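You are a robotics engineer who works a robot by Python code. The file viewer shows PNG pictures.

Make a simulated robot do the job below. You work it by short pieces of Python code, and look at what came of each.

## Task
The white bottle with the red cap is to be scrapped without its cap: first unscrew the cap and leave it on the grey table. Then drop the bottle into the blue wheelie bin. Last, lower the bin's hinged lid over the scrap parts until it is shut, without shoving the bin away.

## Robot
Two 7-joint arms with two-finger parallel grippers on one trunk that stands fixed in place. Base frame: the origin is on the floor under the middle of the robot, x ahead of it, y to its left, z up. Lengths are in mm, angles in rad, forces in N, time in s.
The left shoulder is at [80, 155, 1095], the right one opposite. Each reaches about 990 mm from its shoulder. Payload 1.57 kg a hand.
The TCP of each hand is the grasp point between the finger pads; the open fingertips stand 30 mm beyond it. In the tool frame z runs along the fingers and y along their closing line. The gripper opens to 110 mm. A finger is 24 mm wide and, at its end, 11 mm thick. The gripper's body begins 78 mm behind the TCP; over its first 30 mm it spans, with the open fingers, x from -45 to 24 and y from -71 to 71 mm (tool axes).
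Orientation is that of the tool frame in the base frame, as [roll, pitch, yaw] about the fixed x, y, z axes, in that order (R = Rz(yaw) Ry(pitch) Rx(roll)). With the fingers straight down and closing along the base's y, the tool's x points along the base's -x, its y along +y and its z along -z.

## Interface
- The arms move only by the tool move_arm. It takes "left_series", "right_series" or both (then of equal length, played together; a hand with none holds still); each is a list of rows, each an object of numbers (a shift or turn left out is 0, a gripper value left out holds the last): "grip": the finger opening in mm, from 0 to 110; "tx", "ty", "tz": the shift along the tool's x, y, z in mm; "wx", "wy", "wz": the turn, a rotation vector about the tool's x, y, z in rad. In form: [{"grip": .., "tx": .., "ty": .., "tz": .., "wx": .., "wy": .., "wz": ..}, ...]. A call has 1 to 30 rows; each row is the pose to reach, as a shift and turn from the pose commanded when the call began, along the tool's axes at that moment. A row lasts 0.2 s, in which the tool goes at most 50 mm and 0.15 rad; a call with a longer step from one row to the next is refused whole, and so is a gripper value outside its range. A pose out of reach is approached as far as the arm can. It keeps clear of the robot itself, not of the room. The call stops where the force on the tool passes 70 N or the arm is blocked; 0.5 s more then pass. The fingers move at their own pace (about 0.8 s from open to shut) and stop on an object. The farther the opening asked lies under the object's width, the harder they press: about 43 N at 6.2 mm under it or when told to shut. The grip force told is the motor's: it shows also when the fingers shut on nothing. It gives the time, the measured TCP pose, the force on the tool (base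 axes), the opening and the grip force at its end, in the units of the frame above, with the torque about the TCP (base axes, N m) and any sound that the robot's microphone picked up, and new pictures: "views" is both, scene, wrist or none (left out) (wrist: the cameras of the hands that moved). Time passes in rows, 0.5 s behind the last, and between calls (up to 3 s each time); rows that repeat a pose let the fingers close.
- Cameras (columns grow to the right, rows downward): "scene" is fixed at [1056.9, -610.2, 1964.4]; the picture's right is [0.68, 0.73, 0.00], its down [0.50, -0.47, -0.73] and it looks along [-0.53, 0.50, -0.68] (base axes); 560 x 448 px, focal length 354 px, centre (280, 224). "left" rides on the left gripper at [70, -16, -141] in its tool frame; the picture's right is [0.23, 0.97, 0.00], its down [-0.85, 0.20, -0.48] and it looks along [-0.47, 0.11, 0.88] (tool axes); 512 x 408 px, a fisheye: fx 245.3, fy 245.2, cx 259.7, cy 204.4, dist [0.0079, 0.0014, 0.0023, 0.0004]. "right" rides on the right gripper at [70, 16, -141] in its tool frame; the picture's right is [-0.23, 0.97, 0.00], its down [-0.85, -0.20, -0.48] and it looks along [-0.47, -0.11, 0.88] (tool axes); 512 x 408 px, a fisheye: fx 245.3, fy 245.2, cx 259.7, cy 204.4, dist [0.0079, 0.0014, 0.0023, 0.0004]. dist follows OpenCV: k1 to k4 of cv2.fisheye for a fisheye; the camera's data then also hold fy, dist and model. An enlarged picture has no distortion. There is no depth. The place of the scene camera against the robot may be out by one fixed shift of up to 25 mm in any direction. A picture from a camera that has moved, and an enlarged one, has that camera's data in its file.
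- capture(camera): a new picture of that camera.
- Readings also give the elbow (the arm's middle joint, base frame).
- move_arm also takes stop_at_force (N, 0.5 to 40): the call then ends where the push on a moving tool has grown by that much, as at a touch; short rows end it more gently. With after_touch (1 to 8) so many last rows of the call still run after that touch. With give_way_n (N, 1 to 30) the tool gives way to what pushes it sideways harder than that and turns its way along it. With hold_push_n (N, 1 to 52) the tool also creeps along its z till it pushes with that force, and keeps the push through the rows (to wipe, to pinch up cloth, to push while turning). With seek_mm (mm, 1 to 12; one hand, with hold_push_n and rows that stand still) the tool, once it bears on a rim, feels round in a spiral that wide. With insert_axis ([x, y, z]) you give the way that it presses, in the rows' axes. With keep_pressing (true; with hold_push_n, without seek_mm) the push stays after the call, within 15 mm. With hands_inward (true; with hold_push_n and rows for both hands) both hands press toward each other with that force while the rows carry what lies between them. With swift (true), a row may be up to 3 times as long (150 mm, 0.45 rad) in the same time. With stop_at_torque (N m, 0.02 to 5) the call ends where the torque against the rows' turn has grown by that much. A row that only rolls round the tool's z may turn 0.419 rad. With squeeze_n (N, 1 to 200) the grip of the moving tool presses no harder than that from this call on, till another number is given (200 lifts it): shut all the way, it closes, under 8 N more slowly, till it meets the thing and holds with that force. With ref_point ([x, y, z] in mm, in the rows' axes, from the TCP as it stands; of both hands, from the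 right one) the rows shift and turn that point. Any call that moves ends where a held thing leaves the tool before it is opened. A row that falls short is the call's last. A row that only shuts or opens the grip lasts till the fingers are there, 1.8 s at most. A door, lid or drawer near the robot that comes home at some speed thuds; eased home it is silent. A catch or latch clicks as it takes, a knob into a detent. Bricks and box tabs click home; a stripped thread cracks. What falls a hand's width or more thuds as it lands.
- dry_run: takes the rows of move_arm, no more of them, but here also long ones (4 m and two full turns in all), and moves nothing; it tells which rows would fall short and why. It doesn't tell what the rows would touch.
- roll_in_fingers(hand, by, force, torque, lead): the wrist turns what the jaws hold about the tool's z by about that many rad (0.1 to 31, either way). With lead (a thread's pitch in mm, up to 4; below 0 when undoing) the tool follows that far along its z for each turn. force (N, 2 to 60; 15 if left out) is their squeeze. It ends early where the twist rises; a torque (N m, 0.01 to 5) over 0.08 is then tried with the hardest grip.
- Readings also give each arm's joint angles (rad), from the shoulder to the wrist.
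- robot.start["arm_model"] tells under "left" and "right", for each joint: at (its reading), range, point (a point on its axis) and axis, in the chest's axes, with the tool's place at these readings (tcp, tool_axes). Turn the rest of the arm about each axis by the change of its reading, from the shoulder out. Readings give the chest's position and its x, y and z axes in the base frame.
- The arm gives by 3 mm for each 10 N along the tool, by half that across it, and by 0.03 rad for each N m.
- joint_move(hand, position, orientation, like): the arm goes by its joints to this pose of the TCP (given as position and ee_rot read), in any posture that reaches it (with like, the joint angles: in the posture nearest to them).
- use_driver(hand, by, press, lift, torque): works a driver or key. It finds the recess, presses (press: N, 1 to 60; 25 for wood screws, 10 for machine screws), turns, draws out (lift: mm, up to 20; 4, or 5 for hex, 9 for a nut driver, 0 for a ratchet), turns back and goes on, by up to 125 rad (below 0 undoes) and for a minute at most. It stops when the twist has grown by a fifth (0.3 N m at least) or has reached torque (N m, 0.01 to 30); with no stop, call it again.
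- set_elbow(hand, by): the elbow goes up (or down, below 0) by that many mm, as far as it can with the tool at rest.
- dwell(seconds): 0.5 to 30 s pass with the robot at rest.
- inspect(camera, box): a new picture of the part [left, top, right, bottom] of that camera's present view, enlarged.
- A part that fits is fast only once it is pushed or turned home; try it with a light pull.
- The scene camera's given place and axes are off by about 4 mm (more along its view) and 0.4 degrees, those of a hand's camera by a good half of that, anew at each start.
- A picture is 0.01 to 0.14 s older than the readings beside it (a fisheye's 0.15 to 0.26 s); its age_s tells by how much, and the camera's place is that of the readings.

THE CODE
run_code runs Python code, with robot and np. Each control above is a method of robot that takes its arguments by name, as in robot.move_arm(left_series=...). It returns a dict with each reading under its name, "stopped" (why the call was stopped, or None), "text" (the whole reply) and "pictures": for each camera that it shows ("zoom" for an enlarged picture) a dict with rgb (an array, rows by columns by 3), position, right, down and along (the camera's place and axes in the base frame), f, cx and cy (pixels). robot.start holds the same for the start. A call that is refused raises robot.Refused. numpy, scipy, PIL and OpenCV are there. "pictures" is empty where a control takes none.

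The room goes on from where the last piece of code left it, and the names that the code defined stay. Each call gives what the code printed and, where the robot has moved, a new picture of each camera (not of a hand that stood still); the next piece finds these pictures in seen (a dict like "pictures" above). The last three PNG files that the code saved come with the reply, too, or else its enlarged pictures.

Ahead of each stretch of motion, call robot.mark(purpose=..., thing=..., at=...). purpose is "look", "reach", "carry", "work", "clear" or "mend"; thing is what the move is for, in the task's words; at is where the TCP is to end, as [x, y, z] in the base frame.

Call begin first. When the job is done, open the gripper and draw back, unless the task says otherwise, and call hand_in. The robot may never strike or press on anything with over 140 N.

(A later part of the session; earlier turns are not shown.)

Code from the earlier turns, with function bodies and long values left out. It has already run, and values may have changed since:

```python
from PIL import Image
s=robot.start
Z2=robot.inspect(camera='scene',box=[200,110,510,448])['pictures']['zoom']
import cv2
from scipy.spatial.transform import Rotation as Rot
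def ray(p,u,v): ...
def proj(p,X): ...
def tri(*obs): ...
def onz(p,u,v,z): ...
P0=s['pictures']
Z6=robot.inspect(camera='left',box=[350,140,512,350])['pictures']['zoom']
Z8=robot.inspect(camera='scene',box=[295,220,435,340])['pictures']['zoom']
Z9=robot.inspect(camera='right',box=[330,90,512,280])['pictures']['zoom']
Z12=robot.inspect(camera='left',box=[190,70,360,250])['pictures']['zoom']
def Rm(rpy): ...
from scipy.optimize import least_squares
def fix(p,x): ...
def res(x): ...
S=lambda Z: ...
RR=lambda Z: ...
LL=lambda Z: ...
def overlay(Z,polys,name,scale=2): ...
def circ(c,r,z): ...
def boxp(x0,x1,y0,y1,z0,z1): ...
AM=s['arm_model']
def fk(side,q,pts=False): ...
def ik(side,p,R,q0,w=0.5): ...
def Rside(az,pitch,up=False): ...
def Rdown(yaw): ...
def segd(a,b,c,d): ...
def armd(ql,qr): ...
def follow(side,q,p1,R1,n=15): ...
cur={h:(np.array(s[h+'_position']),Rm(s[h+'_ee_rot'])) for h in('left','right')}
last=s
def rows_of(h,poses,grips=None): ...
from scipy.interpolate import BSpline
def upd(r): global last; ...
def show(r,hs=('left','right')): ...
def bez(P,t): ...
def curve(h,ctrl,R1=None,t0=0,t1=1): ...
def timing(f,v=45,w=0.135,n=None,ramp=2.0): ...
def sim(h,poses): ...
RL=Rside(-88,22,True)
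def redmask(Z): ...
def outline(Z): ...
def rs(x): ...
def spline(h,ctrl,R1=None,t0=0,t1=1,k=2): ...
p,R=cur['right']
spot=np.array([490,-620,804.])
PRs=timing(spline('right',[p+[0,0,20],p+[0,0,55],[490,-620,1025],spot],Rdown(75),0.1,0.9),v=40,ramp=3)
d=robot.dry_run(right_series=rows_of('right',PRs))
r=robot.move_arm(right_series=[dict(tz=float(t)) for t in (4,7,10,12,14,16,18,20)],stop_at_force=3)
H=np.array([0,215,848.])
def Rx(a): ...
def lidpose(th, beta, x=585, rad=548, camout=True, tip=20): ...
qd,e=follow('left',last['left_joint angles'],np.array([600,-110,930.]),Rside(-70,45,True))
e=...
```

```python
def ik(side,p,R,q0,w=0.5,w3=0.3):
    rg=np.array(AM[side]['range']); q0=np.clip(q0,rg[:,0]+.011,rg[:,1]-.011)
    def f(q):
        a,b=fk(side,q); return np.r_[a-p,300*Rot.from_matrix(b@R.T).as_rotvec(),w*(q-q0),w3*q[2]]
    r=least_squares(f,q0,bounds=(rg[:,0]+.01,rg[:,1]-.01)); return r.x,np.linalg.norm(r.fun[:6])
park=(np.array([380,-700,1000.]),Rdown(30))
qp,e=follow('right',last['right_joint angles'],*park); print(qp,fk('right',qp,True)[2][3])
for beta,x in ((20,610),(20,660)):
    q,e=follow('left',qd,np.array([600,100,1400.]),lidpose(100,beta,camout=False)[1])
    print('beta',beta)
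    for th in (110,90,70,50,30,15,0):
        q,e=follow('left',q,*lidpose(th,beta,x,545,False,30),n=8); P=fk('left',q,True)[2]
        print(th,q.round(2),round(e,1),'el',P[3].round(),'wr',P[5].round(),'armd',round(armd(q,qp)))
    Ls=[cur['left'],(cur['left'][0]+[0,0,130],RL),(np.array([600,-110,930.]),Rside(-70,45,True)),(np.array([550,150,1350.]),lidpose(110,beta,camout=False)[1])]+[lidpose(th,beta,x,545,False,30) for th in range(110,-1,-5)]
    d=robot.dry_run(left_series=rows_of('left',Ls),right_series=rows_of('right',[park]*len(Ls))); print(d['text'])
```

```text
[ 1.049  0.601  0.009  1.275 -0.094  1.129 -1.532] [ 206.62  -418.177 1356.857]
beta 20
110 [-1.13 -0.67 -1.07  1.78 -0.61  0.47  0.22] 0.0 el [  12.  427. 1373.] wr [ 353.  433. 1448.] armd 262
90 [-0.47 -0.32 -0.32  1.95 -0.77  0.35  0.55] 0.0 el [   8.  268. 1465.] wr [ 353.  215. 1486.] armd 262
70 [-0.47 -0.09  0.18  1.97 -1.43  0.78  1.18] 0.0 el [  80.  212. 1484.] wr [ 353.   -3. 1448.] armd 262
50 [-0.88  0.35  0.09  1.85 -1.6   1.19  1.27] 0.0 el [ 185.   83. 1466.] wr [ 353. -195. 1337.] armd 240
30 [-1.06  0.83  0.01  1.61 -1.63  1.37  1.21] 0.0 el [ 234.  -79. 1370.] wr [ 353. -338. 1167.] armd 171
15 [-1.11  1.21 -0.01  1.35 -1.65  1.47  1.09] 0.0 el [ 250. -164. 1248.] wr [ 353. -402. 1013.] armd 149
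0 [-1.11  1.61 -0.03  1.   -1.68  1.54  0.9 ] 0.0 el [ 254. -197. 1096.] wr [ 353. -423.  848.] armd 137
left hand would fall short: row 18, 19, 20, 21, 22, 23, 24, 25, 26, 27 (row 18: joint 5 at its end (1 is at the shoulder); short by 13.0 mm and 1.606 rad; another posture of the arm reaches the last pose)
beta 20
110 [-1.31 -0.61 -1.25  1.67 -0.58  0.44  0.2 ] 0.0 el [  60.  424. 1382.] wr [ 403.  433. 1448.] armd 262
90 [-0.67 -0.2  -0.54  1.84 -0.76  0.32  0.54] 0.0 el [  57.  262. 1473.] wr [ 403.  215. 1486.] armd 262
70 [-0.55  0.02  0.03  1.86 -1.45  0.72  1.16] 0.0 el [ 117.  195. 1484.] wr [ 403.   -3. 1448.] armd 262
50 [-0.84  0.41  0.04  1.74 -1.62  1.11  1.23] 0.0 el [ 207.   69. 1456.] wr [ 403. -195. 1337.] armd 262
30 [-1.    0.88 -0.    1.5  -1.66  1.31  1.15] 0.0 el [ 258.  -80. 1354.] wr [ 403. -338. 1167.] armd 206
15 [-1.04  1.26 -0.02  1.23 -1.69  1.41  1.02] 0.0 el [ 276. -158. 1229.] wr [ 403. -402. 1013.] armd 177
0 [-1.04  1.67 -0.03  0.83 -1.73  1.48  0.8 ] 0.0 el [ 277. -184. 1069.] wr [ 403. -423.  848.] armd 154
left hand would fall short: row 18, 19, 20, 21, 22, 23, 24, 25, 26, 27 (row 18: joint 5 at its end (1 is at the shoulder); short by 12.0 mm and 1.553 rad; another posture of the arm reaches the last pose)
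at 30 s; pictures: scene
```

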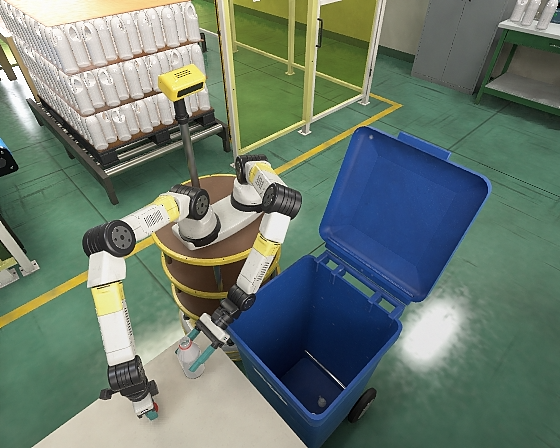

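```python
for camout in (False,True):
  for beta,x in ((20,640),(27,640),(35,630)):
    top=lidpose(110,beta,x,545,camout,30)
    Ls=[cur['left'],(cur['left'][0]+[0,0,130],RL),(np.array([600,-110,930.]),Rside(-70,45,True)),(np.array([600,150,1400.]),lidpose(110,beta+20,camout=camout)[1]),lidpose(110,beta,x,600,camout,30)]+[lidpose(th,beta,x,545,camout,30) for th in range(110,-1,-5)]
    d=robot.dry_run(left_series=rows_of('left',Ls),right_series=rows_of('right',[park]*len(Ls))); print(camout,beta,d['text'])
```

```text
False 20 left hand would fall short: row 22, 23, 24, 25, 26, 27, 28 (row 22: joint 2, 6 at its end (1 is at the shoulder); short by 13.0 mm and 0.017 rad; another posture of the arm reaches the last pose)
False 27 left hand would fall short: row 22, 23, 24, 25, 26, 27, 28 (row 22: joint 2, 6 at its end (1 is at the shoulder); short by 36.0 mm and 0.07 rad; another posture of the arm reaches the last pose)
False 35 left hand would fall short: row 22, 23, 24, 25, 26, 27, 28 (row 22: joint 2, 6 at its end (1 is at the shoulder); short by 4.0 mm and 0.297 rad; no clear posture reaches the last pose from here; it does with the tool turned by [0.0, 0.0, -0.524] rad about the base axes)
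True 20 left hand would fall short: row 24, 25, 26, 27, 28 (row 24: the arm would meet the other arm; short by 9.0 mm and 0.017 rad; another posture of the arm reaches the last pose)
True 27 left hand would fall short: row 24, 25, 26, 27, 28 (row 24: the arm would meet the other arm; short by 11.0 mm and 0.017 rad; another posture of the arm reaches the last pose)
True 35 left hand would fall short: row 24, 25, 26, 27, 28 (row 24: the arm would meet the other arm; short by 9.0 mm and 0.017 rad; no clear posture reaches the last pose from here; it does with the tool turned by [0.0, 0.0, -0.524] rad about the base axes)
at 30 s; pictures: scene
```

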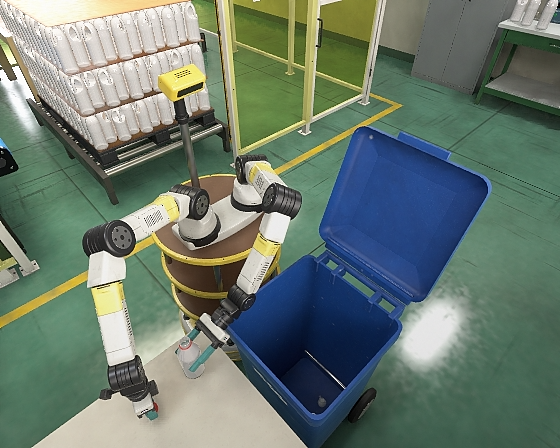

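```python
print(tri((S(Z2),244,386),(LL(Z12),128,190)),tri((S(Z2),244,386),(LL(Z12),88,189)))
for z in (20,50):
    print(z,[onz(LL(Z12),u,v,z) for u,v in ((88,189),(128,190),(42,53),(198,92),(165,247),(28,216))])
A9=robot.inspect(camera='scene',box=[270,340,360,425])['pictures']['zoom']
Image.fromarray(cv2.resize(Z12['rgb'][140:240,50:170],None,fx=6,fy=6,interpolation=cv2.INTER_CUBIC)).save('a.png'); overlay(A9,[],'b.png',1)
```

```text
(array([703. ,  17. ,  73.4]), [1.9, 1.9]) (array([710.8, -39.1, 199.5]), [19.3, 19.3])
20 [array([733.8, -77.6,  20. ]), array([715. ,  13.7,  20. ]), array([ 480.3, -209.1,   20. ]), array([478.2, 128.3,  20. ]), array([827.1, 123.6,  20. ]), array([ 827.5, -208.5,   20. ])]
50 [array([727.5, -73.2,  50. ]), array([709.1,  16.2,  50. ]), array([ 479.1, -202. ,   50. ]), array([477. , 128.5,  50. ]), array([818.8, 123.9,  50. ]), array([ 819.3, -201.4,   50. ])]
at 30 s; pictures: a.png, b.png
```

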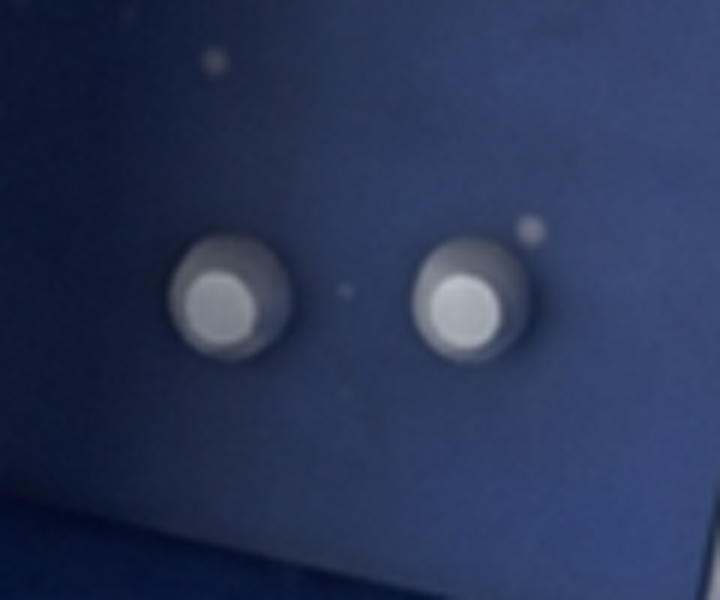

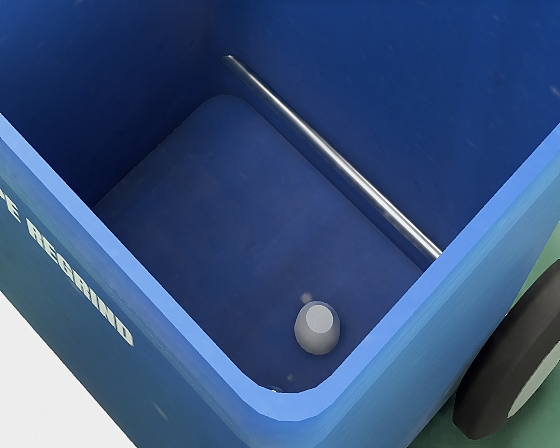

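```python
from scipy.spatial import cKDTree
def rrect(x0,x1,y0,y1,r,step=6):
    P=[]
    for x in np.arange(x0+r,x1-r,step): P+=[(x,y0),(x,y1)]
    for y in np.arange(y0+r,y1-r,step): P+=[(x0,y),(x1,y)]
    for cx,cy,a in((x1-r,y1-r,0),(x0+r,y1-r,90),(x0+r,y0+r,180),(x1-r,y0+r,270)):
        for t in np.radians(np.arange(a,a+91,10)): P.append((cx+r*np.cos(t),cy+r*np.sin(t)))
    return np.array(P)
def lay(P,z): return np.c_[P,np.full(len(P),z)]
BIN=np.concatenate([lay(rrect(413,880,-296,162,35),z) for z in(850,835,820)]+[lay(rrect(425+55*t,868-41*t,-284+76*t,150-24*t,25),850-830*t) for t in np.linspace(0,1,60)])
LID0=np.concatenate([lay(rrect(403+d,893-d,-530+d,-40-d,40),z) for d,z in((0,-10),(0,10),(0,25),(25,45),(50,65),(75,85),(120,85),(170,85))])
TAB=lay(np.array([(x,y) for x in range(338,900,8) for y in range(-336,-900,-8)]),760)
def armpts(h,q,w=110):
    p,R,P=fk(h,q,True); out=[]
    for a,b,rad,nm in((P[1],P[3],60,'upper'),(P[3],P[4],60,'elbow'),(P[4],P[5],45,'fore'),(P[5],p-R[:,2]*165,48,'wrist')):
        out+=[(a+(b-a)*t,rad,nm) for t in np.linspace(0,1,10)]
    out.append((p+R@[80,-18,-160],24,'cam'))
    out+=[(p+R@[x,y,z],0,'body') for x in(-24,24) for y in np.linspace(-max(58,w/2+16),max(58,w/2+16),9) for z in(-78,-100,-125)]
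    out+=[(p+R@[-45,y,z],0,'box') for y in(-18,0,18) for z in(-78,-115)]
    return out
def clear(pts,tree):
    d=tree.query(np.array([a for a,_,_ in pts]))[0]-np.array([b for _,b,_ in pts]); i=d.argmin(); return round(d[i]),pts[i][2]
def world(th): return cKDTree(np.r_[BIN,H+LID0@Rx(-th).T,TAB])
W=world(110)
p,R=cur['left']; bloc=[R.T@np.array([35*np.cos(a),35*np.sin(a),z]) for a in np.arange(0,6.28,0.4) for z in(-95,-40,25,90)]
drop=np.array([548,-50,660.]); RD=Rside(-88,78,True)
PLs=timing(spline('left',[p+[0,0,60],p+[0,0,185],[545,-70,1060],drop],RD,0.22,0.92),ramp=3)
q=np.array(last['left_joint angles'])
for a,b in PLs:
    q,e=ik('left',a,b,q,w3=0); print(a.round(),q.round(2),round(e,1),clear(armpts('left',q),W),clear([(a+b@v,0,'bottle') for v in bloc],W))
qdrop=q
pr,Rr=cur['right']; park=(np.array([300,-700,1020.]),Rdown(30))
PRs=timing(spline('right',[pr+[0,0,130],park[0]],park[1],0.2,1),n=len(PLs),ramp=3)
qp,e=follow('right',last['right_joint angles'],*park); print(qp,fk('right',qp,True)[2][3])
print(robot.dry_run(left_series=rows_of('left',PLs),right_series=rows_of('right',PRs))['text'])
def dots(Z,P,name,scale=2):
    im=cv2.resize(np.ascontiguousarray(Z['rgb']),None,fx=scale,fy=scale,interpolation=cv2.INTER_CUBIC)
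    for u,v in (proj(Z,P)+0.5)*scale-0.5:
        if abs(u)<5000 and abs(v)<5000: cv2.circle(im,(int(round(u)),int(round(v))),1,(255,255,0),-1)
    Image.fromarray(im).save(name)
dots(S(Z2),np.r_[BIN[BIN[:,2]==850],H+LID0[np.isin(LID0[:,2],(-10,))]@Rx(-110).T],'a.png')
dots(LL(P0['left']),np.r_[BIN[BIN[:,2]==850],H+LID0[np.isin(LID0[:,2],(-10,))]@Rx(-110).T],'b.png')
```

```text
[ 469. -447.  862.] [-0.42  1.23  0.43  1.67  2.11  0.54  0.02] 0.0 (27, 'wrist') (7, 'bottle')
[ 469. -447.  884.] [-0.42  1.18  0.45  1.69  2.1   0.51  0.04] 0.0 (45, 'box') (29, 'bottle')
[ 469. -447.  921.] [-0.41  1.11  0.48  1.71  2.09  0.47  0.09] 0.0 (77, 'box') (66, 'bottle')
[ 469. -447.  965.] [-0.39  1.04  0.53  1.73  2.04  0.41  0.17] 0.0 (119, 'box') (110, 'bottle')
[ 471. -435. 1005.] [-0.34  0.96  0.59  1.76  1.96  0.36  0.27] 0.0 (151, 'box') (120, 'bottle')
[ 479. -398. 1027.] [-0.26  0.88  0.62  1.83  1.8   0.35  0.42] 0.0 (168, 'box') (105, 'bottle')
[ 487. -356. 1039.] [-0.25  0.76  0.54  1.87  1.55  0.37  0.71] 0.0 (186, 'box') (99, 'bottle')
[ 496. -314. 1045.] [-0.26  0.66  0.43  1.9   1.35  0.44  0.93] 0.0 (205, 'box') (101, 'bottle')
[ 504. -271. 1049.] [-0.28  0.58  0.32  1.92  1.18  0.51  1.09] 0.0 (214, 'upper') (99, 'bottle')
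[ 513. -228. 1049.] [-0.28  0.53  0.23  1.93  1.04  0.58  1.2 ] 0.0 (218, 'upper') (111, 'bottle')
[ 521. -187. 1036.] [-0.28  0.5   0.16  1.95  0.94  0.62  1.24] 0.0 (216, 'upper') (113, 'bottle')
[ 528. -151. 1011.] [-0.27  0.51  0.1   1.96  0.87  0.63  1.25] 0.0 (206, 'body') (99, 'bottle')
[ 534. -124.  977.] [-0.27  0.55  0.06  1.97  0.81  0.61  1.24] 0.0 (179, 'body') (85, 'bottle')
[ 538. -103.  939.] [-0.27  0.6   0.02  1.97  0.77  0.56  1.23] 0.0 (147, 'body') (77, 'bottle')
[541. -87. 898.] [-0.29  0.67 -0.02  1.97  0.74  0.51  1.22] 0.0 (114, 'body') (77, 'bottle')
[543. -75. 856.] [-0.31  0.75 -0.05  1.96  0.71  0.45  1.23] 0.0 (81, 'body') (77, 'bottle')
[545. -66. 813.] [-0.34  0.84 -0.09  1.93  0.7   0.39  1.24] 0.0 (55, 'body') (76, 'bottle')
[546. -60. 769.] [-0.38  0.93 -0.13  1.89  0.69  0.35  1.26] 0.0 (48, 'body') (75, 'bottle')
[547. -55. 726.] [-0.42  1.04 -0.17  1.84  0.68  0.31  1.29] 0.0 (46, 'body') (73, 'bottle')
[548. -52. 689.] [-0.37  1.11 -0.13  1.81  0.69  0.26  1.26] 0.0 (45, 'body') (71, 'bottle')
[548. -50. 667.] [-0.35  1.16 -0.11  1.78  0.69  0.23  1.24] 0.0 (43, 'body') (70, 'bottle')
[548. -50. 660.] [-0.34  1.18 -0.1   1.77  0.69  0.22  1.23] 0.0 (43, 'body') (69, 'bottle')
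[ 1.17   0.483  0.007  1.416 -0.074  1.097 -1.659] [ 164.666 -402.271 1387.461]
every row is in reach
at 30 s; pictures: scene, a.png, b.png
```

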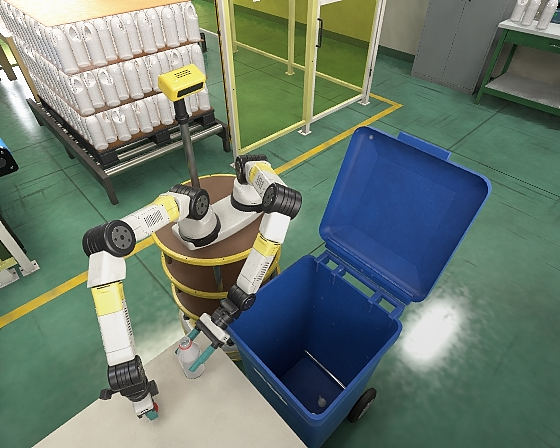

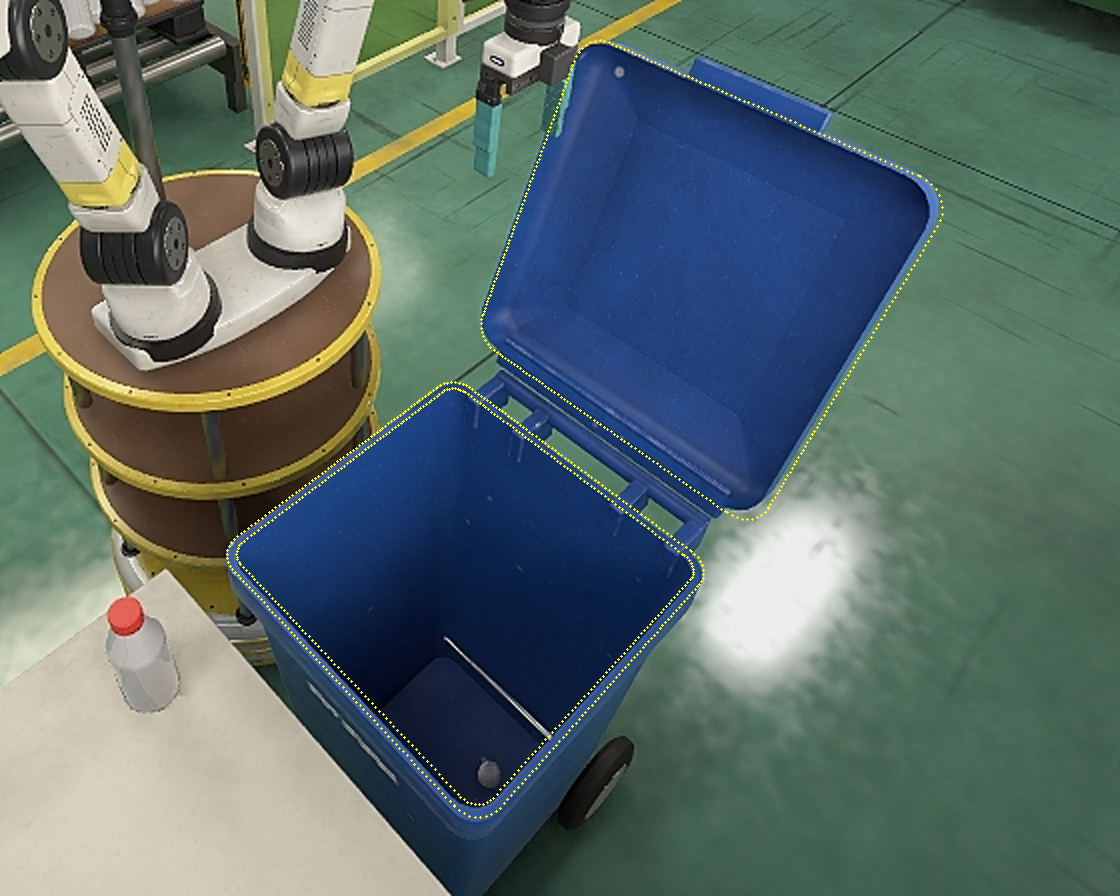

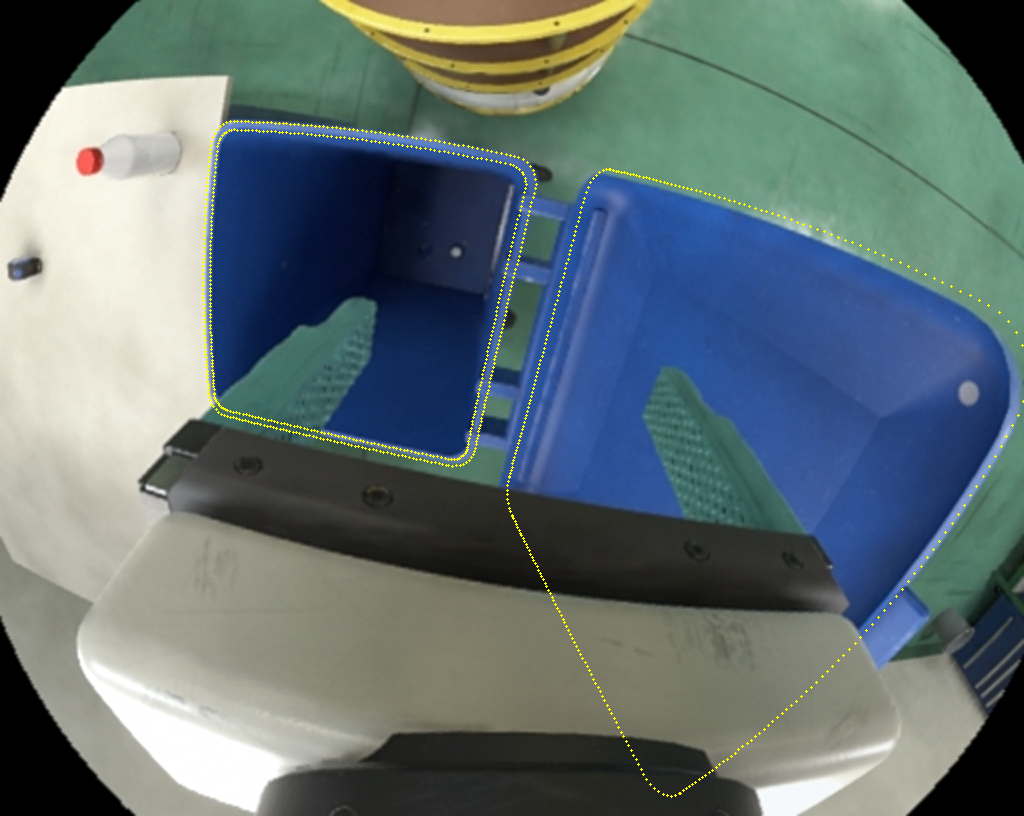

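```python
PRs=[cur['right']]+timing(spline('right',[pr+[0,0,130],park[0]],park[1],0.2,1),ramp=2)
robot.mark(purpose='clear',thing='red cap',at=[float(v) for v in park[0]])
r=robot.move_arm(right_series=rows_of('right',PRs,[65]*len(PRs))); upd(r); show(r,['right'])
if r['stopped'] is None:
    p,R=cur['left']
    PLs=timing(spline('left',[p+[0,0,60],p+[0,0,170],[545,-70,1040],drop],RD,0.22,0.92),ramp=3)
    t=robot.dry_run(left_series=rows_of('left',PLs))['text']; print(t)
    if t=='every row is in reach':
        robot.mark(purpose='carry',thing='white bottle',at=[float(v) for v in drop])
        r=robot.move_arm(left_series=rows_of('left',PLs)); upd(r); show(r,['left'])
```

```text
stopped None clock 33.3
right {'position': [299.8, -698.0, 1019.6], 'ee_rot': [-3.137, -0.003, -2.624], 'contact_force': [-0.4, -0.2, 0.7], 'moment': [-0.02, -0.02, -0.05], 'gripper_width': 65.3, 'grip_force': 0.1, 'joint angles': [1.438, 0.485, 0.4, 1.454, -0.288, 1.098, -1.499], 'elbow': [125.2, -417.7, 1390.7]}
{"right joints allow a turn about the tool's z of": [5.411, -1.92]}
every row is in reach
stopped None clock 37.9
left {'position': [546.3, -49.8, 658.0], 'ee_rot': [-3.138, -0.215, -1.537], 'contact_force': [0.3, -0.3, -0.1], 'moment': [-0.01, 0.01, 0.0], 'gripper_width': 67.4, 'grip_force': 29.8, 'joint angles': [-0.307, 1.175, -0.068, 1.791, 0.651, 0.187, 1.244], 'elbow': [438.0, 63.5, 1226.7]}
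{"left joints allow a turn about the tool's z of": [5.934, -2.269]}
at 38 s; pictures: scene, right, left
```

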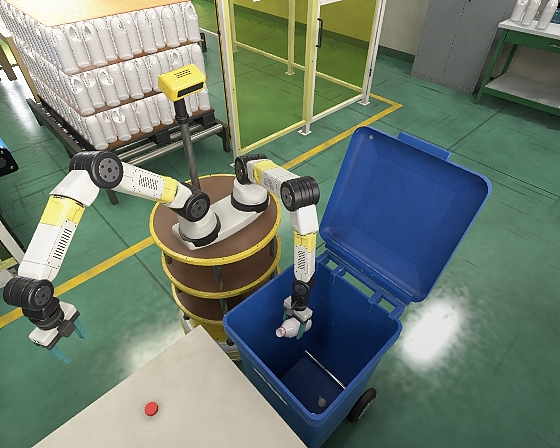

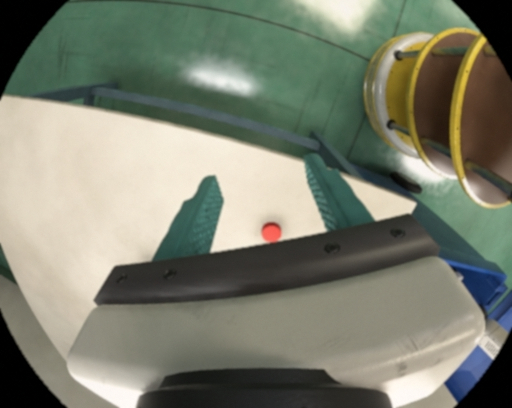

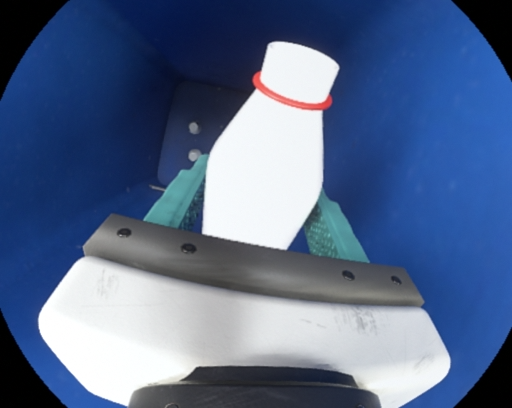

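```python
robot.mark(purpose='clear',thing='white bottle',at=[float(v) for v in cur['left'][0]])
r=robot.move_arm(left_series=[dict(grip=92.)]); upd(r); show(r,['left'])
A10=robot.inspect(camera='left',box=[140,60,320,240])['pictures']['zoom']
```

```text
stopped None clock 38.6
left {'position': [546.3, -49.7, 658.2], 'ee_rot': [-3.139, -0.214, -1.534], 'contact_force': [-0.4, -2.0, 0.0], 'mean force': [-0.04, -0.13, -0.53], 'moment': [0.02, -0.02, 0.02], 'gripper_width': 91.8, 'grip_force': 0.1, 'joint angles': [-0.309, 1.175, -0.072, 1.789, 0.651, 0.19, 1.246], 'elbow': [441.0, 63.7, 1227.8]}
{"left joints allow a turn about the tool's z of": [5.934, -2.269]}
at 39 s; pictures: scene, left, 062_zoom.png
```

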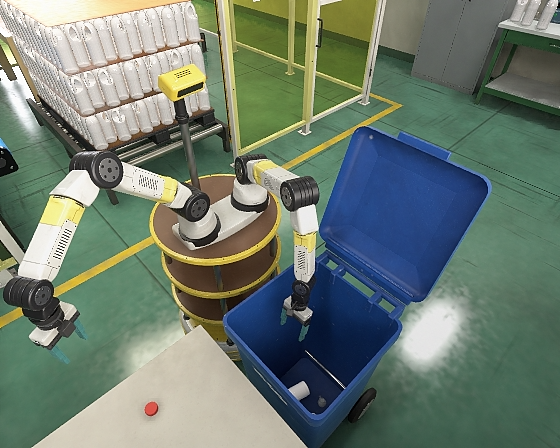

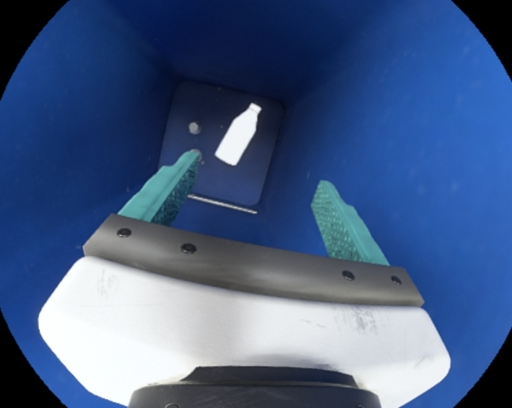

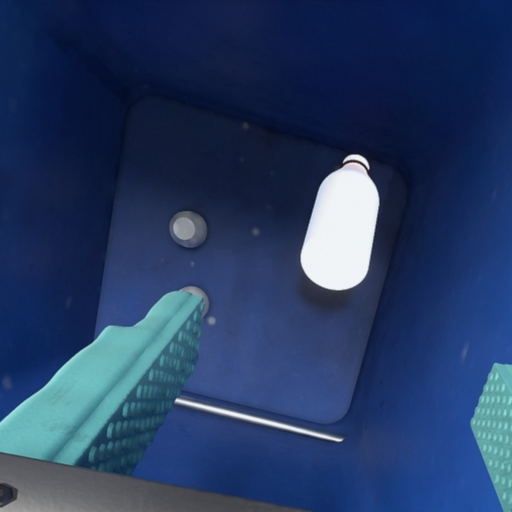

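```python
p,R=cur['left']
def plan(beta,x,mid,camout=False,t0=0.15,t1=0.85):
    pre=lidpose(110,beta,x-30,590,camout,30)
    f=spline('left',[p+[15,0,450],mid,pre[0]],pre[1],t0,t1)
    return f
def simall(Ls,verbose=True):
    q=np.array(last['left_joint angles'])
    for a,b in Ls:
        p0,R0=fk('left',q); rv=Rot.from_matrix(b@R0.T).as_rotvec()
        for t in np.linspace(0,1,6)[1:]: q,e=ik('left',p0+(a-p0)*t,Rot.from_rotvec(rv*t).as_matrix()@R0,q,w3=0)
        if verbose: print(a.round(),q.round(2),round(e,1),fk('left',q,True)[2][3].round(),round(armd(q,last['right_joint angles'])))
    return q
for camout in (False,True):
  for beta,x in ((15,640),(15,690),(22,640),(22,690)):
    for mid in ([620,150,1430],[720,150,1430],[500,200,1430]):
        f=plan(beta,x,mid,camout)
        Ls=[f(t) for t in np.linspace(0,1,15)[1:]]+[lidpose(th,beta,x,545,camout,30) for th in (110,100,90,80,70,60,50,40,30,20,15,10,5,0)]
        d=robot.dry_run(left_series=rows_of('left',Ls)); print(camout,beta,x,mid,d['text'])
f=plan(15,690,[620,150,1430]); simall([f(t) for t in np.linspace(0,1,15)[1:]]+[lidpose(th,15,690,545,False,30) for th in range(110,-1,-10)])
A10=robot.inspect(camera='left',box=[140,60,320,240])['pictures']['zoom']
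```

```text
False 15 640 [620, 150, 1430] every row is in reach
False 15 640 [720, 150, 1430] every row is in reach
False 15 640 [500, 200, 1430] every row is in reach
False 15 690 [620, 150, 1430] every row is in reach
False 15 690 [720, 150, 1430] every row is in reach
False 15 690 [500, 200, 1430] every row is in reach
False 22 640 [620, 150, 1430] every row is in reach
False 22 640 [720, 150, 1430] every row is in reach
False 22 640 [500, 200, 1430] every row is in reach
False 22 690 [620, 150, 1430] every row is in reach
False 22 690 [720, 150, 1430] every row is in reach
False 22 690 [500, 200, 1430] every row is in reach
True 15 640 [620, 150, 1430] left hand would fall short: row 22, 23, 24, 25, 26, 27, 28 (row 22: the arm would meet the other arm; short by 85.0 mm and 0.175 rad; another posture of the arm reaches the last pose)
True 15 640 [720, 150, 1430] left hand would fall short: row 22, 23, 24, 25, 26, 27, 28 (row 22: the arm would meet the other arm; short by 85.0 mm and 0.175 rad; another posture of the arm reaches the last pose)
True 15 640 [500, 200, 1430] left hand would fall short: row 22, 23, 24, 25, 26, 27, 28 (row 22: the arm would meet the other arm; short by 84.0 mm and 0.175 rad; another posture of the arm reaches the last pose)
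True 15 690 [620, 150, 1430] left hand would fall short: row 22, 23, 24, 25, 26, 27, 28 (row 22: the arm would meet the other arm; short by 85.0 mm and 0.175 rad; another posture of the arm reaches the last pose)
True 15 690 [720, 150, 1430] left hand would fall short: row 22, 23, 24, 25, 26, 27, 28 (row 22: the arm would meet the other arm; short by 85.0 mm and 0.175 rad; another posture of the arm reaches the last pose)
True 15 690 [500, 200, 1430] left hand would fall short: row 22, 23, 24, 25, 26, 27, 28 (row 22: the arm would meet the other arm; short by 85.0 mm and 0.175 rad; another posture of the arm reaches the last pose)
True 22 640 [620, 150, 1430] left hand would fall short: row 22, 23, 24, 25, 26, 27, 28 (row 22: the arm would meet the other arm; short by 86.0 mm and 0.175 rad; another posture of the arm reaches the last pose)
True 22 640 [720, 150, 1430] left hand would fall short: row 22, 23, 24, 25, 26, 27, 28 (row 22: the arm would meet the other arm; short by 86.0 mm and 0.175 rad; another posture of the arm reaches the last pose)
True 22 640 [500, 200, 1430] left hand would fall short: row 22, 23, 24, 25, 26, 27, 28 (row 22: the arm would meet the other arm; short by 86.0 mm and 0.175 rad; another posture of the arm reaches the last pose)
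True 22 690 [620, 150, 1430] left hand would fall short: row 22, 23, 24, 25, 26, 27, 28 (row 22: the arm would meet the other arm; short by 97.0 mm and 0.192 rad; another posture of the arm reaches the last pose)
True 22 690 [720, 150, 1430] left hand would fall short: row 22, 23, 24, 25, 26, 27, 28 (row 22: the arm would meet the other arm; short by 97.0 mm and 0.192 rad; another posture of the arm reaches the last pose)
True 22 690 [500, 200, 1430] left hand would fall short: row 22, 23, 24, 25, 26, 27, 28 (row 22: the arm would meet the other arm; short by 97.0 mm and 0.192 rad; another posture of the arm reaches the last pose)
[549. -49. 733.] [-0.4   1.01 -0.16  1.86  0.64  0.31  1.31] 0.0 [ 408.   54. 1287.] 262
[552. -47. 808.] [-0.49  0.86 -0.26  1.89  0.59  0.44  1.39] 0.0 [ 369.   52. 1341.] 262
[556. -42. 882.] [-0.68  0.71 -0.41  1.96  0.46  0.46  1.46] 0.0 [ 310.   37. 1391.] 262
[560. -36. 956.] [-0.89  0.59 -0.6   1.99  0.29  0.48  1.53] 0.0 [ 249.   32. 1427.] 262
[ 564.  -26. 1030.] [-1.11  0.48 -0.79  2.    0.08  0.52  1.6 ] 0.0 [ 195.   41. 1453.] 262
[ 570.  -12. 1103.] [-1.33  0.38 -0.98  1.99 -0.14  0.55  1.65] 0.0 [ 151.   64. 1470.] 262
[ 577.    8. 1175.] [-1.54  0.27 -1.17  1.97 -0.38  0.59  1.68] 0.0 [ 119.  100. 1482.] 262
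[ 586.   36. 1244.] [-1.83  0.11 -1.4   1.94 -0.71  0.65  1.75] 0.0 [ 104.  163. 1487.] 262
[ 597.   77. 1305.] [-1.76 -0.22 -1.15  1.92 -1.18  0.85  1.84] 0.0 [ 128.  278. 1466.] 262
[ 608.  132. 1354.] [-1.64 -0.4  -1.    1.91 -1.37  0.87  1.68] 0.0 [ 122.  344. 1438.] 262
[ 616.  199. 1387.] [-1.56 -0.57 -0.95  1.91 -1.49  0.79  1.46] 0.0 [ 109.  402. 1401.] 262
[ 623.  271. 1405.] [-1.52 -0.75 -0.95  1.88 -1.54  0.69  1.17] 0.0 [  98.  453. 1353.] 262
[ 627.  345. 1412.] [-1.53 -0.86 -0.96  1.76 -1.43  0.73  0.89] 0.0 [ 100.  481. 1317.] 262
[ 631.  419. 1410.] [-1.56 -0.97 -0.97  1.62 -1.34  0.79  0.64] 0.0 [ 107.  502. 1281.] 262
[ 661.  404. 1367.] [-1.59 -0.98 -1.07  1.69 -1.45  0.69  0.75] 0.0 [ 121.  504. 1275.] 262
[ 661.  311. 1392.] [-1.62 -0.79 -1.08  1.78 -1.59  0.71  0.94] 0.0 [ 128.  463. 1338.] 262
[ 661.  215. 1401.] [-1.71 -0.6  -1.11  1.84 -1.7   0.76  1.09] 0.0 [ 143.  407. 1391.] 262
[ 661.  119. 1392.] [-1.89 -0.39 -1.24  1.87 -1.75  0.81  1.21] 0.0 [ 158.  333. 1438.] 262
[ 661.   26. 1367.] [-2.24 -0.2  -1.57  1.91 -1.77  0.81  1.29] 16.1 [ 158.  253. 1468.] 262
[ 661.  -61. 1327.] [-2.24 -0.03 -1.57  2.02 -1.77  0.72  1.32] 78.8 [ 118.  205. 1483.] 262
[ 661. -140. 1271.] [-1.56  0.68 -1.08  1.75 -1.39  0.52  1.32] 0.0 [ 117.  -54. 1425.] 262
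[ 661. -208. 1203.] [-1.51  0.89 -0.97  1.65 -1.31  0.61  1.26] 0.0 [ 131. -119. 1371.] 189
[ 661. -264. 1124.] [-1.46  1.1  -0.87  1.52 -1.25  0.71  1.18] 0.0 [ 148. -169. 1306.] 128
[ 661. -304. 1037.] [-1.41  1.3  -0.79  1.35 -1.21  0.82  1.08] 0.0 [ 167. -203. 1230.] 90
[ 661. -329.  944.] [-1.35  1.52 -0.73  1.15 -1.18  0.94  0.97] 0.0 [ 190. -218. 1146.] 91
[ 661. -338.  848.] [-1.27  1.75 -0.69  0.9  -1.16  1.06  0.82] 0.0 [ 215. -211. 1053.] 102
at 40 s; pictures: scene, 088_zoom.png
```

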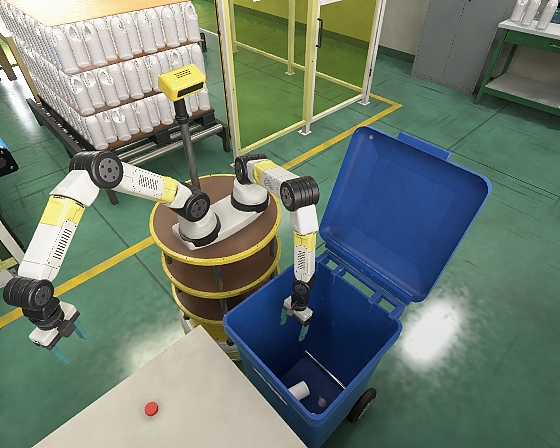

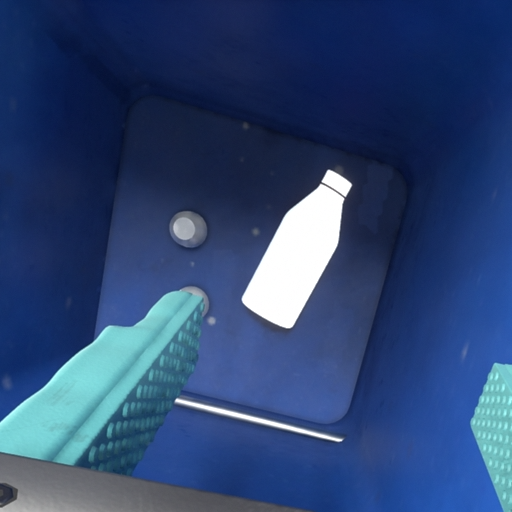

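```python
LID0=np.concatenate([lay(rrect(408+d,888-d,-530+d,-40-d,40),z) for d,z in((0,-5),(0,10),(0,25),(25,45),(50,65),(75,85),(120,85),(170,85))])
def handpts(p,R,w,fingers=False):
    out=[(p+R@[0,0,z],48 if z<-170 else 38,'wrist') for z in np.linspace(-243,-140,8)]
    out.append((p+R@[77,-18,-155],21,'cam'))
    out+=[(p+R@[x,y,z],0,'body') for x in(-24,24) for y in np.linspace(-max(58,w/2+16),max(58,w/2+16),9) for z in(-78,-100,-125)]
    out+=[(p+R@[-45,y,z],0,'box') for y in(-18,0,18) for z in(-78,-115)]
    if fingers: out+=[(p+R@[x,sg*(w/2+y),z],0,'finger') for x in(-12,12) for sg in(-1,1) for y in(0,11) for z in(30,0,-40)]
    return out
W=world(110);W0=world(0)
for beta,x in ((22,605),(25,615),(28,610),(28,630),(31,630),(33,645)):
    f=plan(beta,x,[620,150,1450])
    Ls=[f(t) for t in np.linspace(0,1,15)[1:]]+[lidpose(th,beta,x,545,False,30) for th in (110,100,90,80,70,60,50,40,30,20,15,10,5,0,-2)]
    print(beta,x,clear(handpts(*lidpose(110,beta,x,545,False,30),40),W),clear(handpts(*lidpose(0,beta,x,545,False,30),40),W0),min(clear(handpts(*f(t),50,True),W) for t in np.linspace(0.3,1,60)),robot.dry_run(left_series=rows_of('left',Ls))['text'])
```

```text
22 605 (10, 'cam') (10, 'cam') (38, 'finger') every row is in reach
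25 615 (13, 'cam') (13, 'cam') (38, 'finger') every row is in reach
28 610 (24, 'cam') (24, 'cam') (38, 'finger') every row is in reach
28 630 (17, 'cam') (17, 'cam') (38, 'finger') every row is in reach
31 630 (27, 'cam') (27, 'cam') (38, 'finger') left hand would fall short: row 29 (row 29: the arm is stretched; short by 19.0 mm and 0.035 rad; no clear posture reaches the last pose from here; it does with the tool turned by [0.0, 0.017, -0.262] rad about the base axes)
33 645 (32, 'cam') (30, 'body') (38, 'finger') left hand would fall short: row 28, 29 (row 28: the arm is stretched; short by 36.0 mm and 0.07 rad; no clear posture reaches the last pose from here; it does with the tool turned by [0.0, 0.017, -0.524] rad about the base axes)
at 40 s; pictures: scene
```

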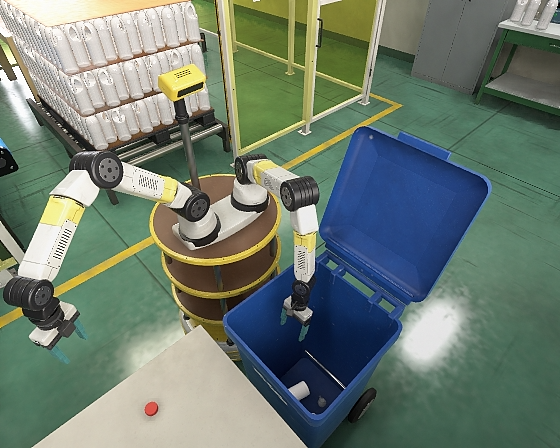

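```python
beta,xg=26,605
f=plan(beta,xg,[620,150,1450]); PLs=timing(f,v=47); print(len(PLs),min(clear(handpts(*P,92,True),W) for P in PLs))
t=robot.dry_run(left_series=rows_of('left',PLs))['text']; print(t)
if t=='every row is in reach':
    robot.mark(purpose='reach',thing="bin's hinged lid",at=[float(v) for v in PLs[-1][0]])
    r=robot.move_arm(left_series=rows_of('left',PLs,[None]*4+[50]*(len(PLs)-4))); upd(r); show(r,['left'])
    C1=robot.inspect(camera='left',box=[150,60,370,260])['pictures']['zoom']
    C2=robot.inspect(camera='scene',box=[340,85,460,185])['pictures']['zoom']
```

```text
25 (34, 'finger')
every row is in reach
stopped None clock 45.7
left {'position': [548.2, 418.1, 1418.0], 'ee_rot': [-2.454, 1.001, -2.536], 'contact_force': [-0.9, 0.4, 0.5], 'moment': [0.01, -0.01, 0.03], 'gripper_width': 51.7, 'grip_force': 0.1, 'joint angles': [-1.339, -0.874, -0.864, 1.585, -0.935, 0.976, 0.408], 'elbow': [42.9, 480.2, 1315.0]}
{"left joints allow a turn about the tool's z of": [3.491, -3.665]}
at 46 s; pictures: scene, left, 099_zoom.png, 100_zoom.png
```

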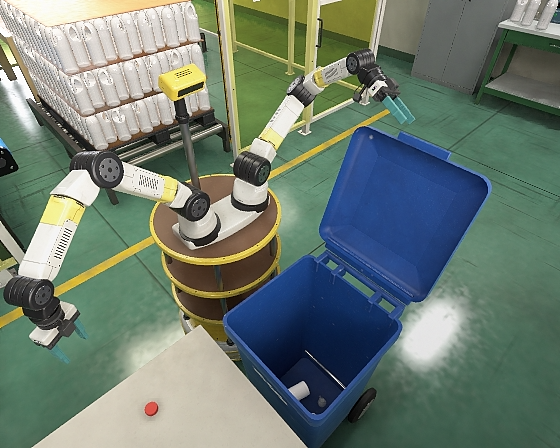

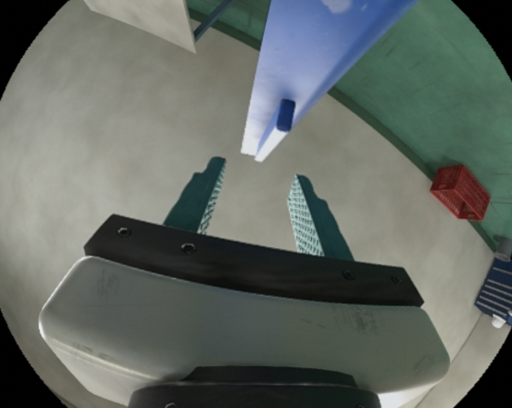

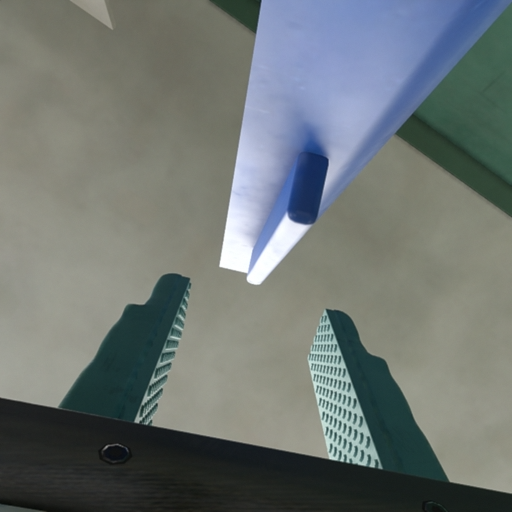

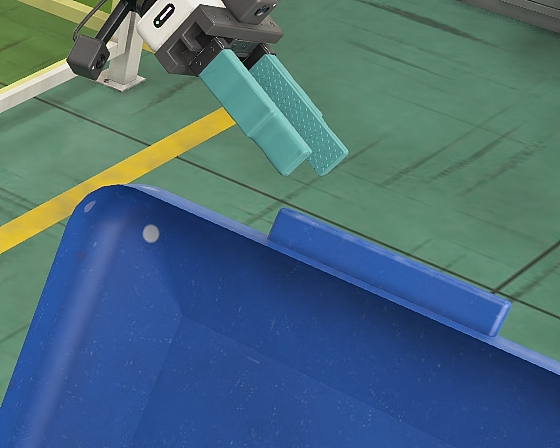

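```python
z=robot.inspect(camera='left',box=[150,60,370,260]); C1b=z['pictures']['zoom']; print([k for k in z if k!='pictures'],C1['position'],C1b['position'])
def onx(p,u,v,x):
    o,d=ray(p,u,v); return (o+d*(x-o[0])/d[0])
def lidc(X,th=110): return (Rx(th)@(X-H)).round(1)
print(tri((C1,287,219),(S(C2),281,210),(LL(Z6),320,203)))
print(tri((C1,247,280),(S(C2),506,303)))
for uv in ((299,153),(328,158),(317,224),(287,218),(241,135)): print(uv,onx(C1,*uv,562).round(1),lidc(onx(C1,*uv,562)))
for uv in ((247,280),(260,285)): print(uv,lidc(onx(C1,*uv,734)))
p,R=cur['left']
for uv in ((191,278),(185,325),(326,310),(308,357)):
    o,d=ray(C1,*uv); o=R.T@(o-p); d=R.T@d
    print(uv,(o+d*(30-o[2])/d[2]).round(1))
overlay(C1b,[],'a.png',1)
def rod(y,z,r=11):
    t=np.linspace(0,2*np.pi,30)
    return [np.array([[463,y,z],[833,y,z]])]+[np.c_[x+0*t,y+r*np.cos(t),z+r*np.sin(t)] for x in(500,600,700,800)]
overlay(S(Z8),rod(210,838),'b.png'); overlay(RR(Z9),rod(210,838),'c.png')
```

```text
['stopped', 'text', '1.90 times; it has an f, cx and cy of its own'] [ 389.9  401.6 1422.5] [ 389.9  401.6 1422.5]
(array([ 561. ,  402.7, 1367.6]), [1.1, 0.5, 1.0])
(array([ 736.1,  402.4, 1367.9]), [0.1, 0.1])
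(299, 153) [ 562.   393.7 1345.8] [ 562.  -528.9   -2.3]
(328, 158) [ 562.   403.7 1341.2] [ 562.  -528.     8.6]
(317, 224) [ 562.   413.  1363.8] [ 562.  -552.4    9.7]
(287, 218) [ 562.   402.5 1368.1] [ 562.  -552.8   -1.7]
(241, 135) [ 562.   372.7 1352.3] [ 562.  -527.9  -24.3]
(247, 280) [ 734.  -552.8   -1.9]
(260, 285) [ 734.  -554.3    8.2]
(191, 278) [ 12.  -27.9  30. ]
(185, 325) [ -7.7 -27.1  30. ]
(326, 310) [11.3 25.8 30. ]
(308, 357) [-10.3  24.8  30. ]
at 46 s; pictures: a.png, b.png, c.png
```

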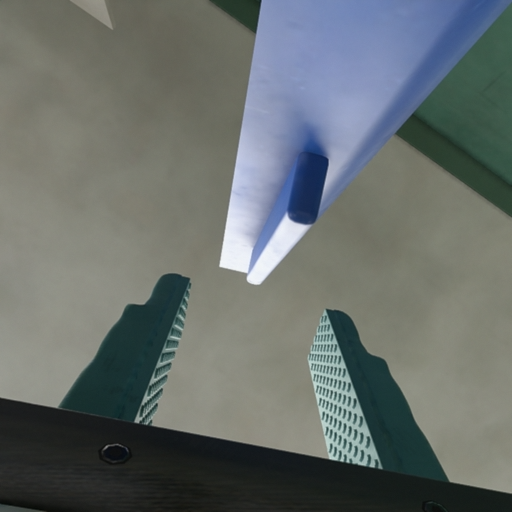

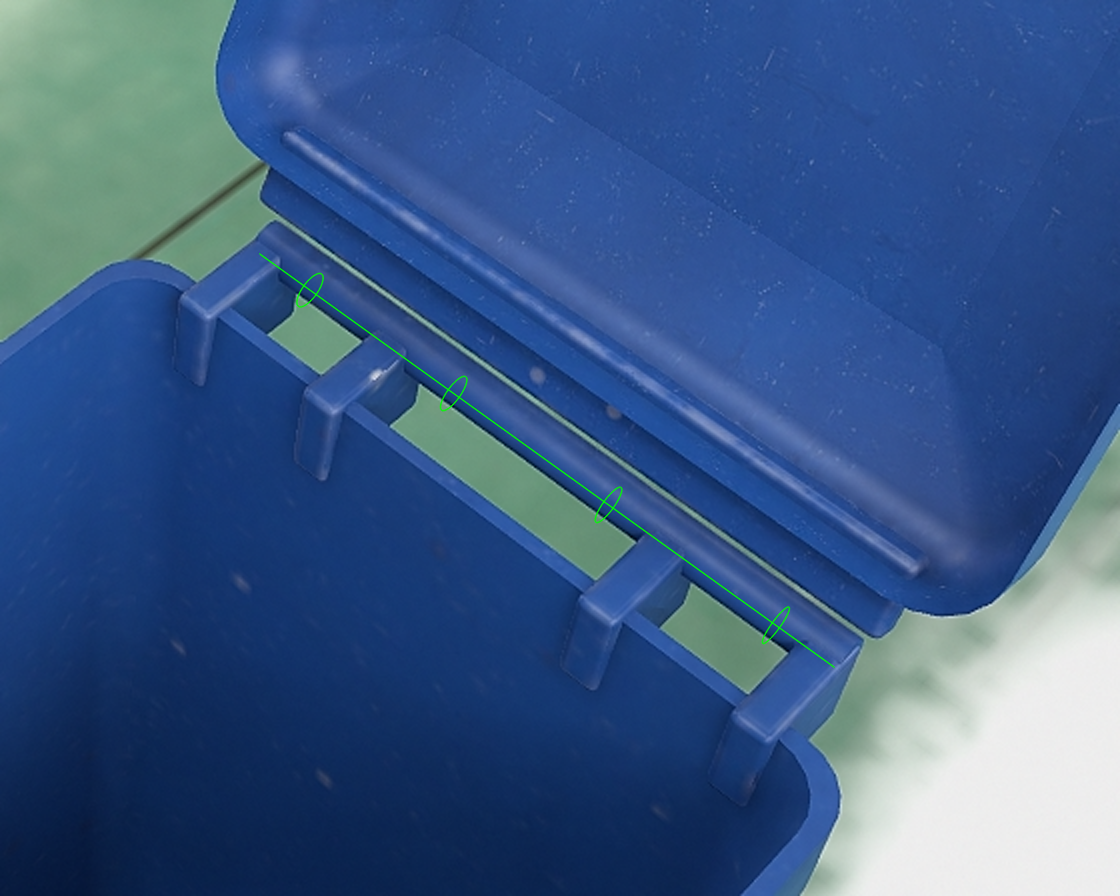

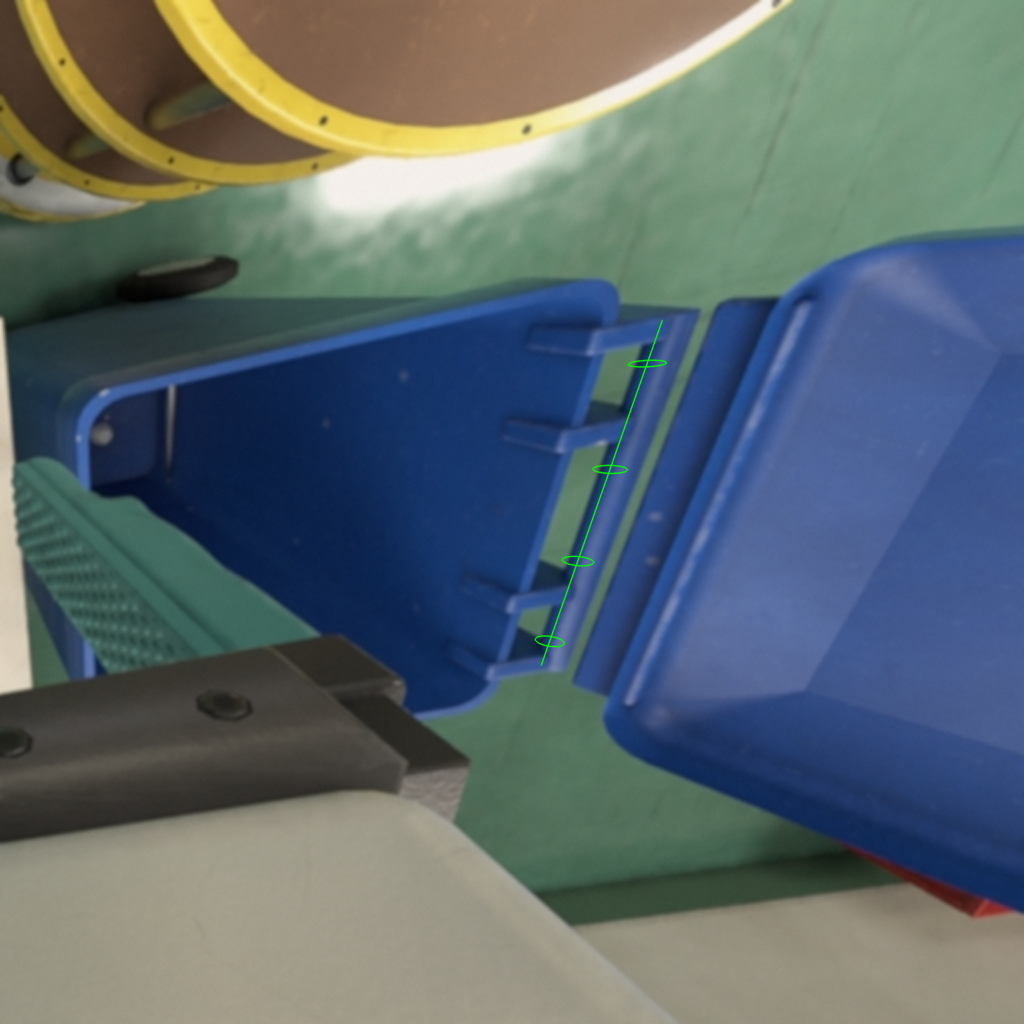

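```python
def xline(*obs):
    # line parallel to x: intersect in the y-z plane
    A=[];b=[]
    for Z,u,v in obs:
        o,d=ray(Z,u,v); n=np.array([-d[2],d[1]]); n/=np.linalg.norm(n); A.append(n); b.append(n@o[1:])
    A=np.array(A);b=np.array(b); X=np.linalg.lstsq(A,b,rcond=None)[0]; return X.round(1),(A@X-b).round(1)
def crop(Z,box,name,sc):
    l,t,r_,b=box; im=cv2.resize(np.ascontiguousarray(Z['rgb'][t:b,l:r_]),None,fx=sc,fy=sc,interpolation=cv2.INTER_CUBIC)
    im=(255*(im/255.)**0.7).astype(np.uint8)
    Image.fromarray(im).save(name)
crop(Z8,(270,200,470,410),'a.png',5); crop(Z9,(230,130,430,360),'b.png',5); crop(Z12,(160,60,360,260),'c.png',5)
```

```text
at 46 s; pictures: a.png, b.png, c.png
```

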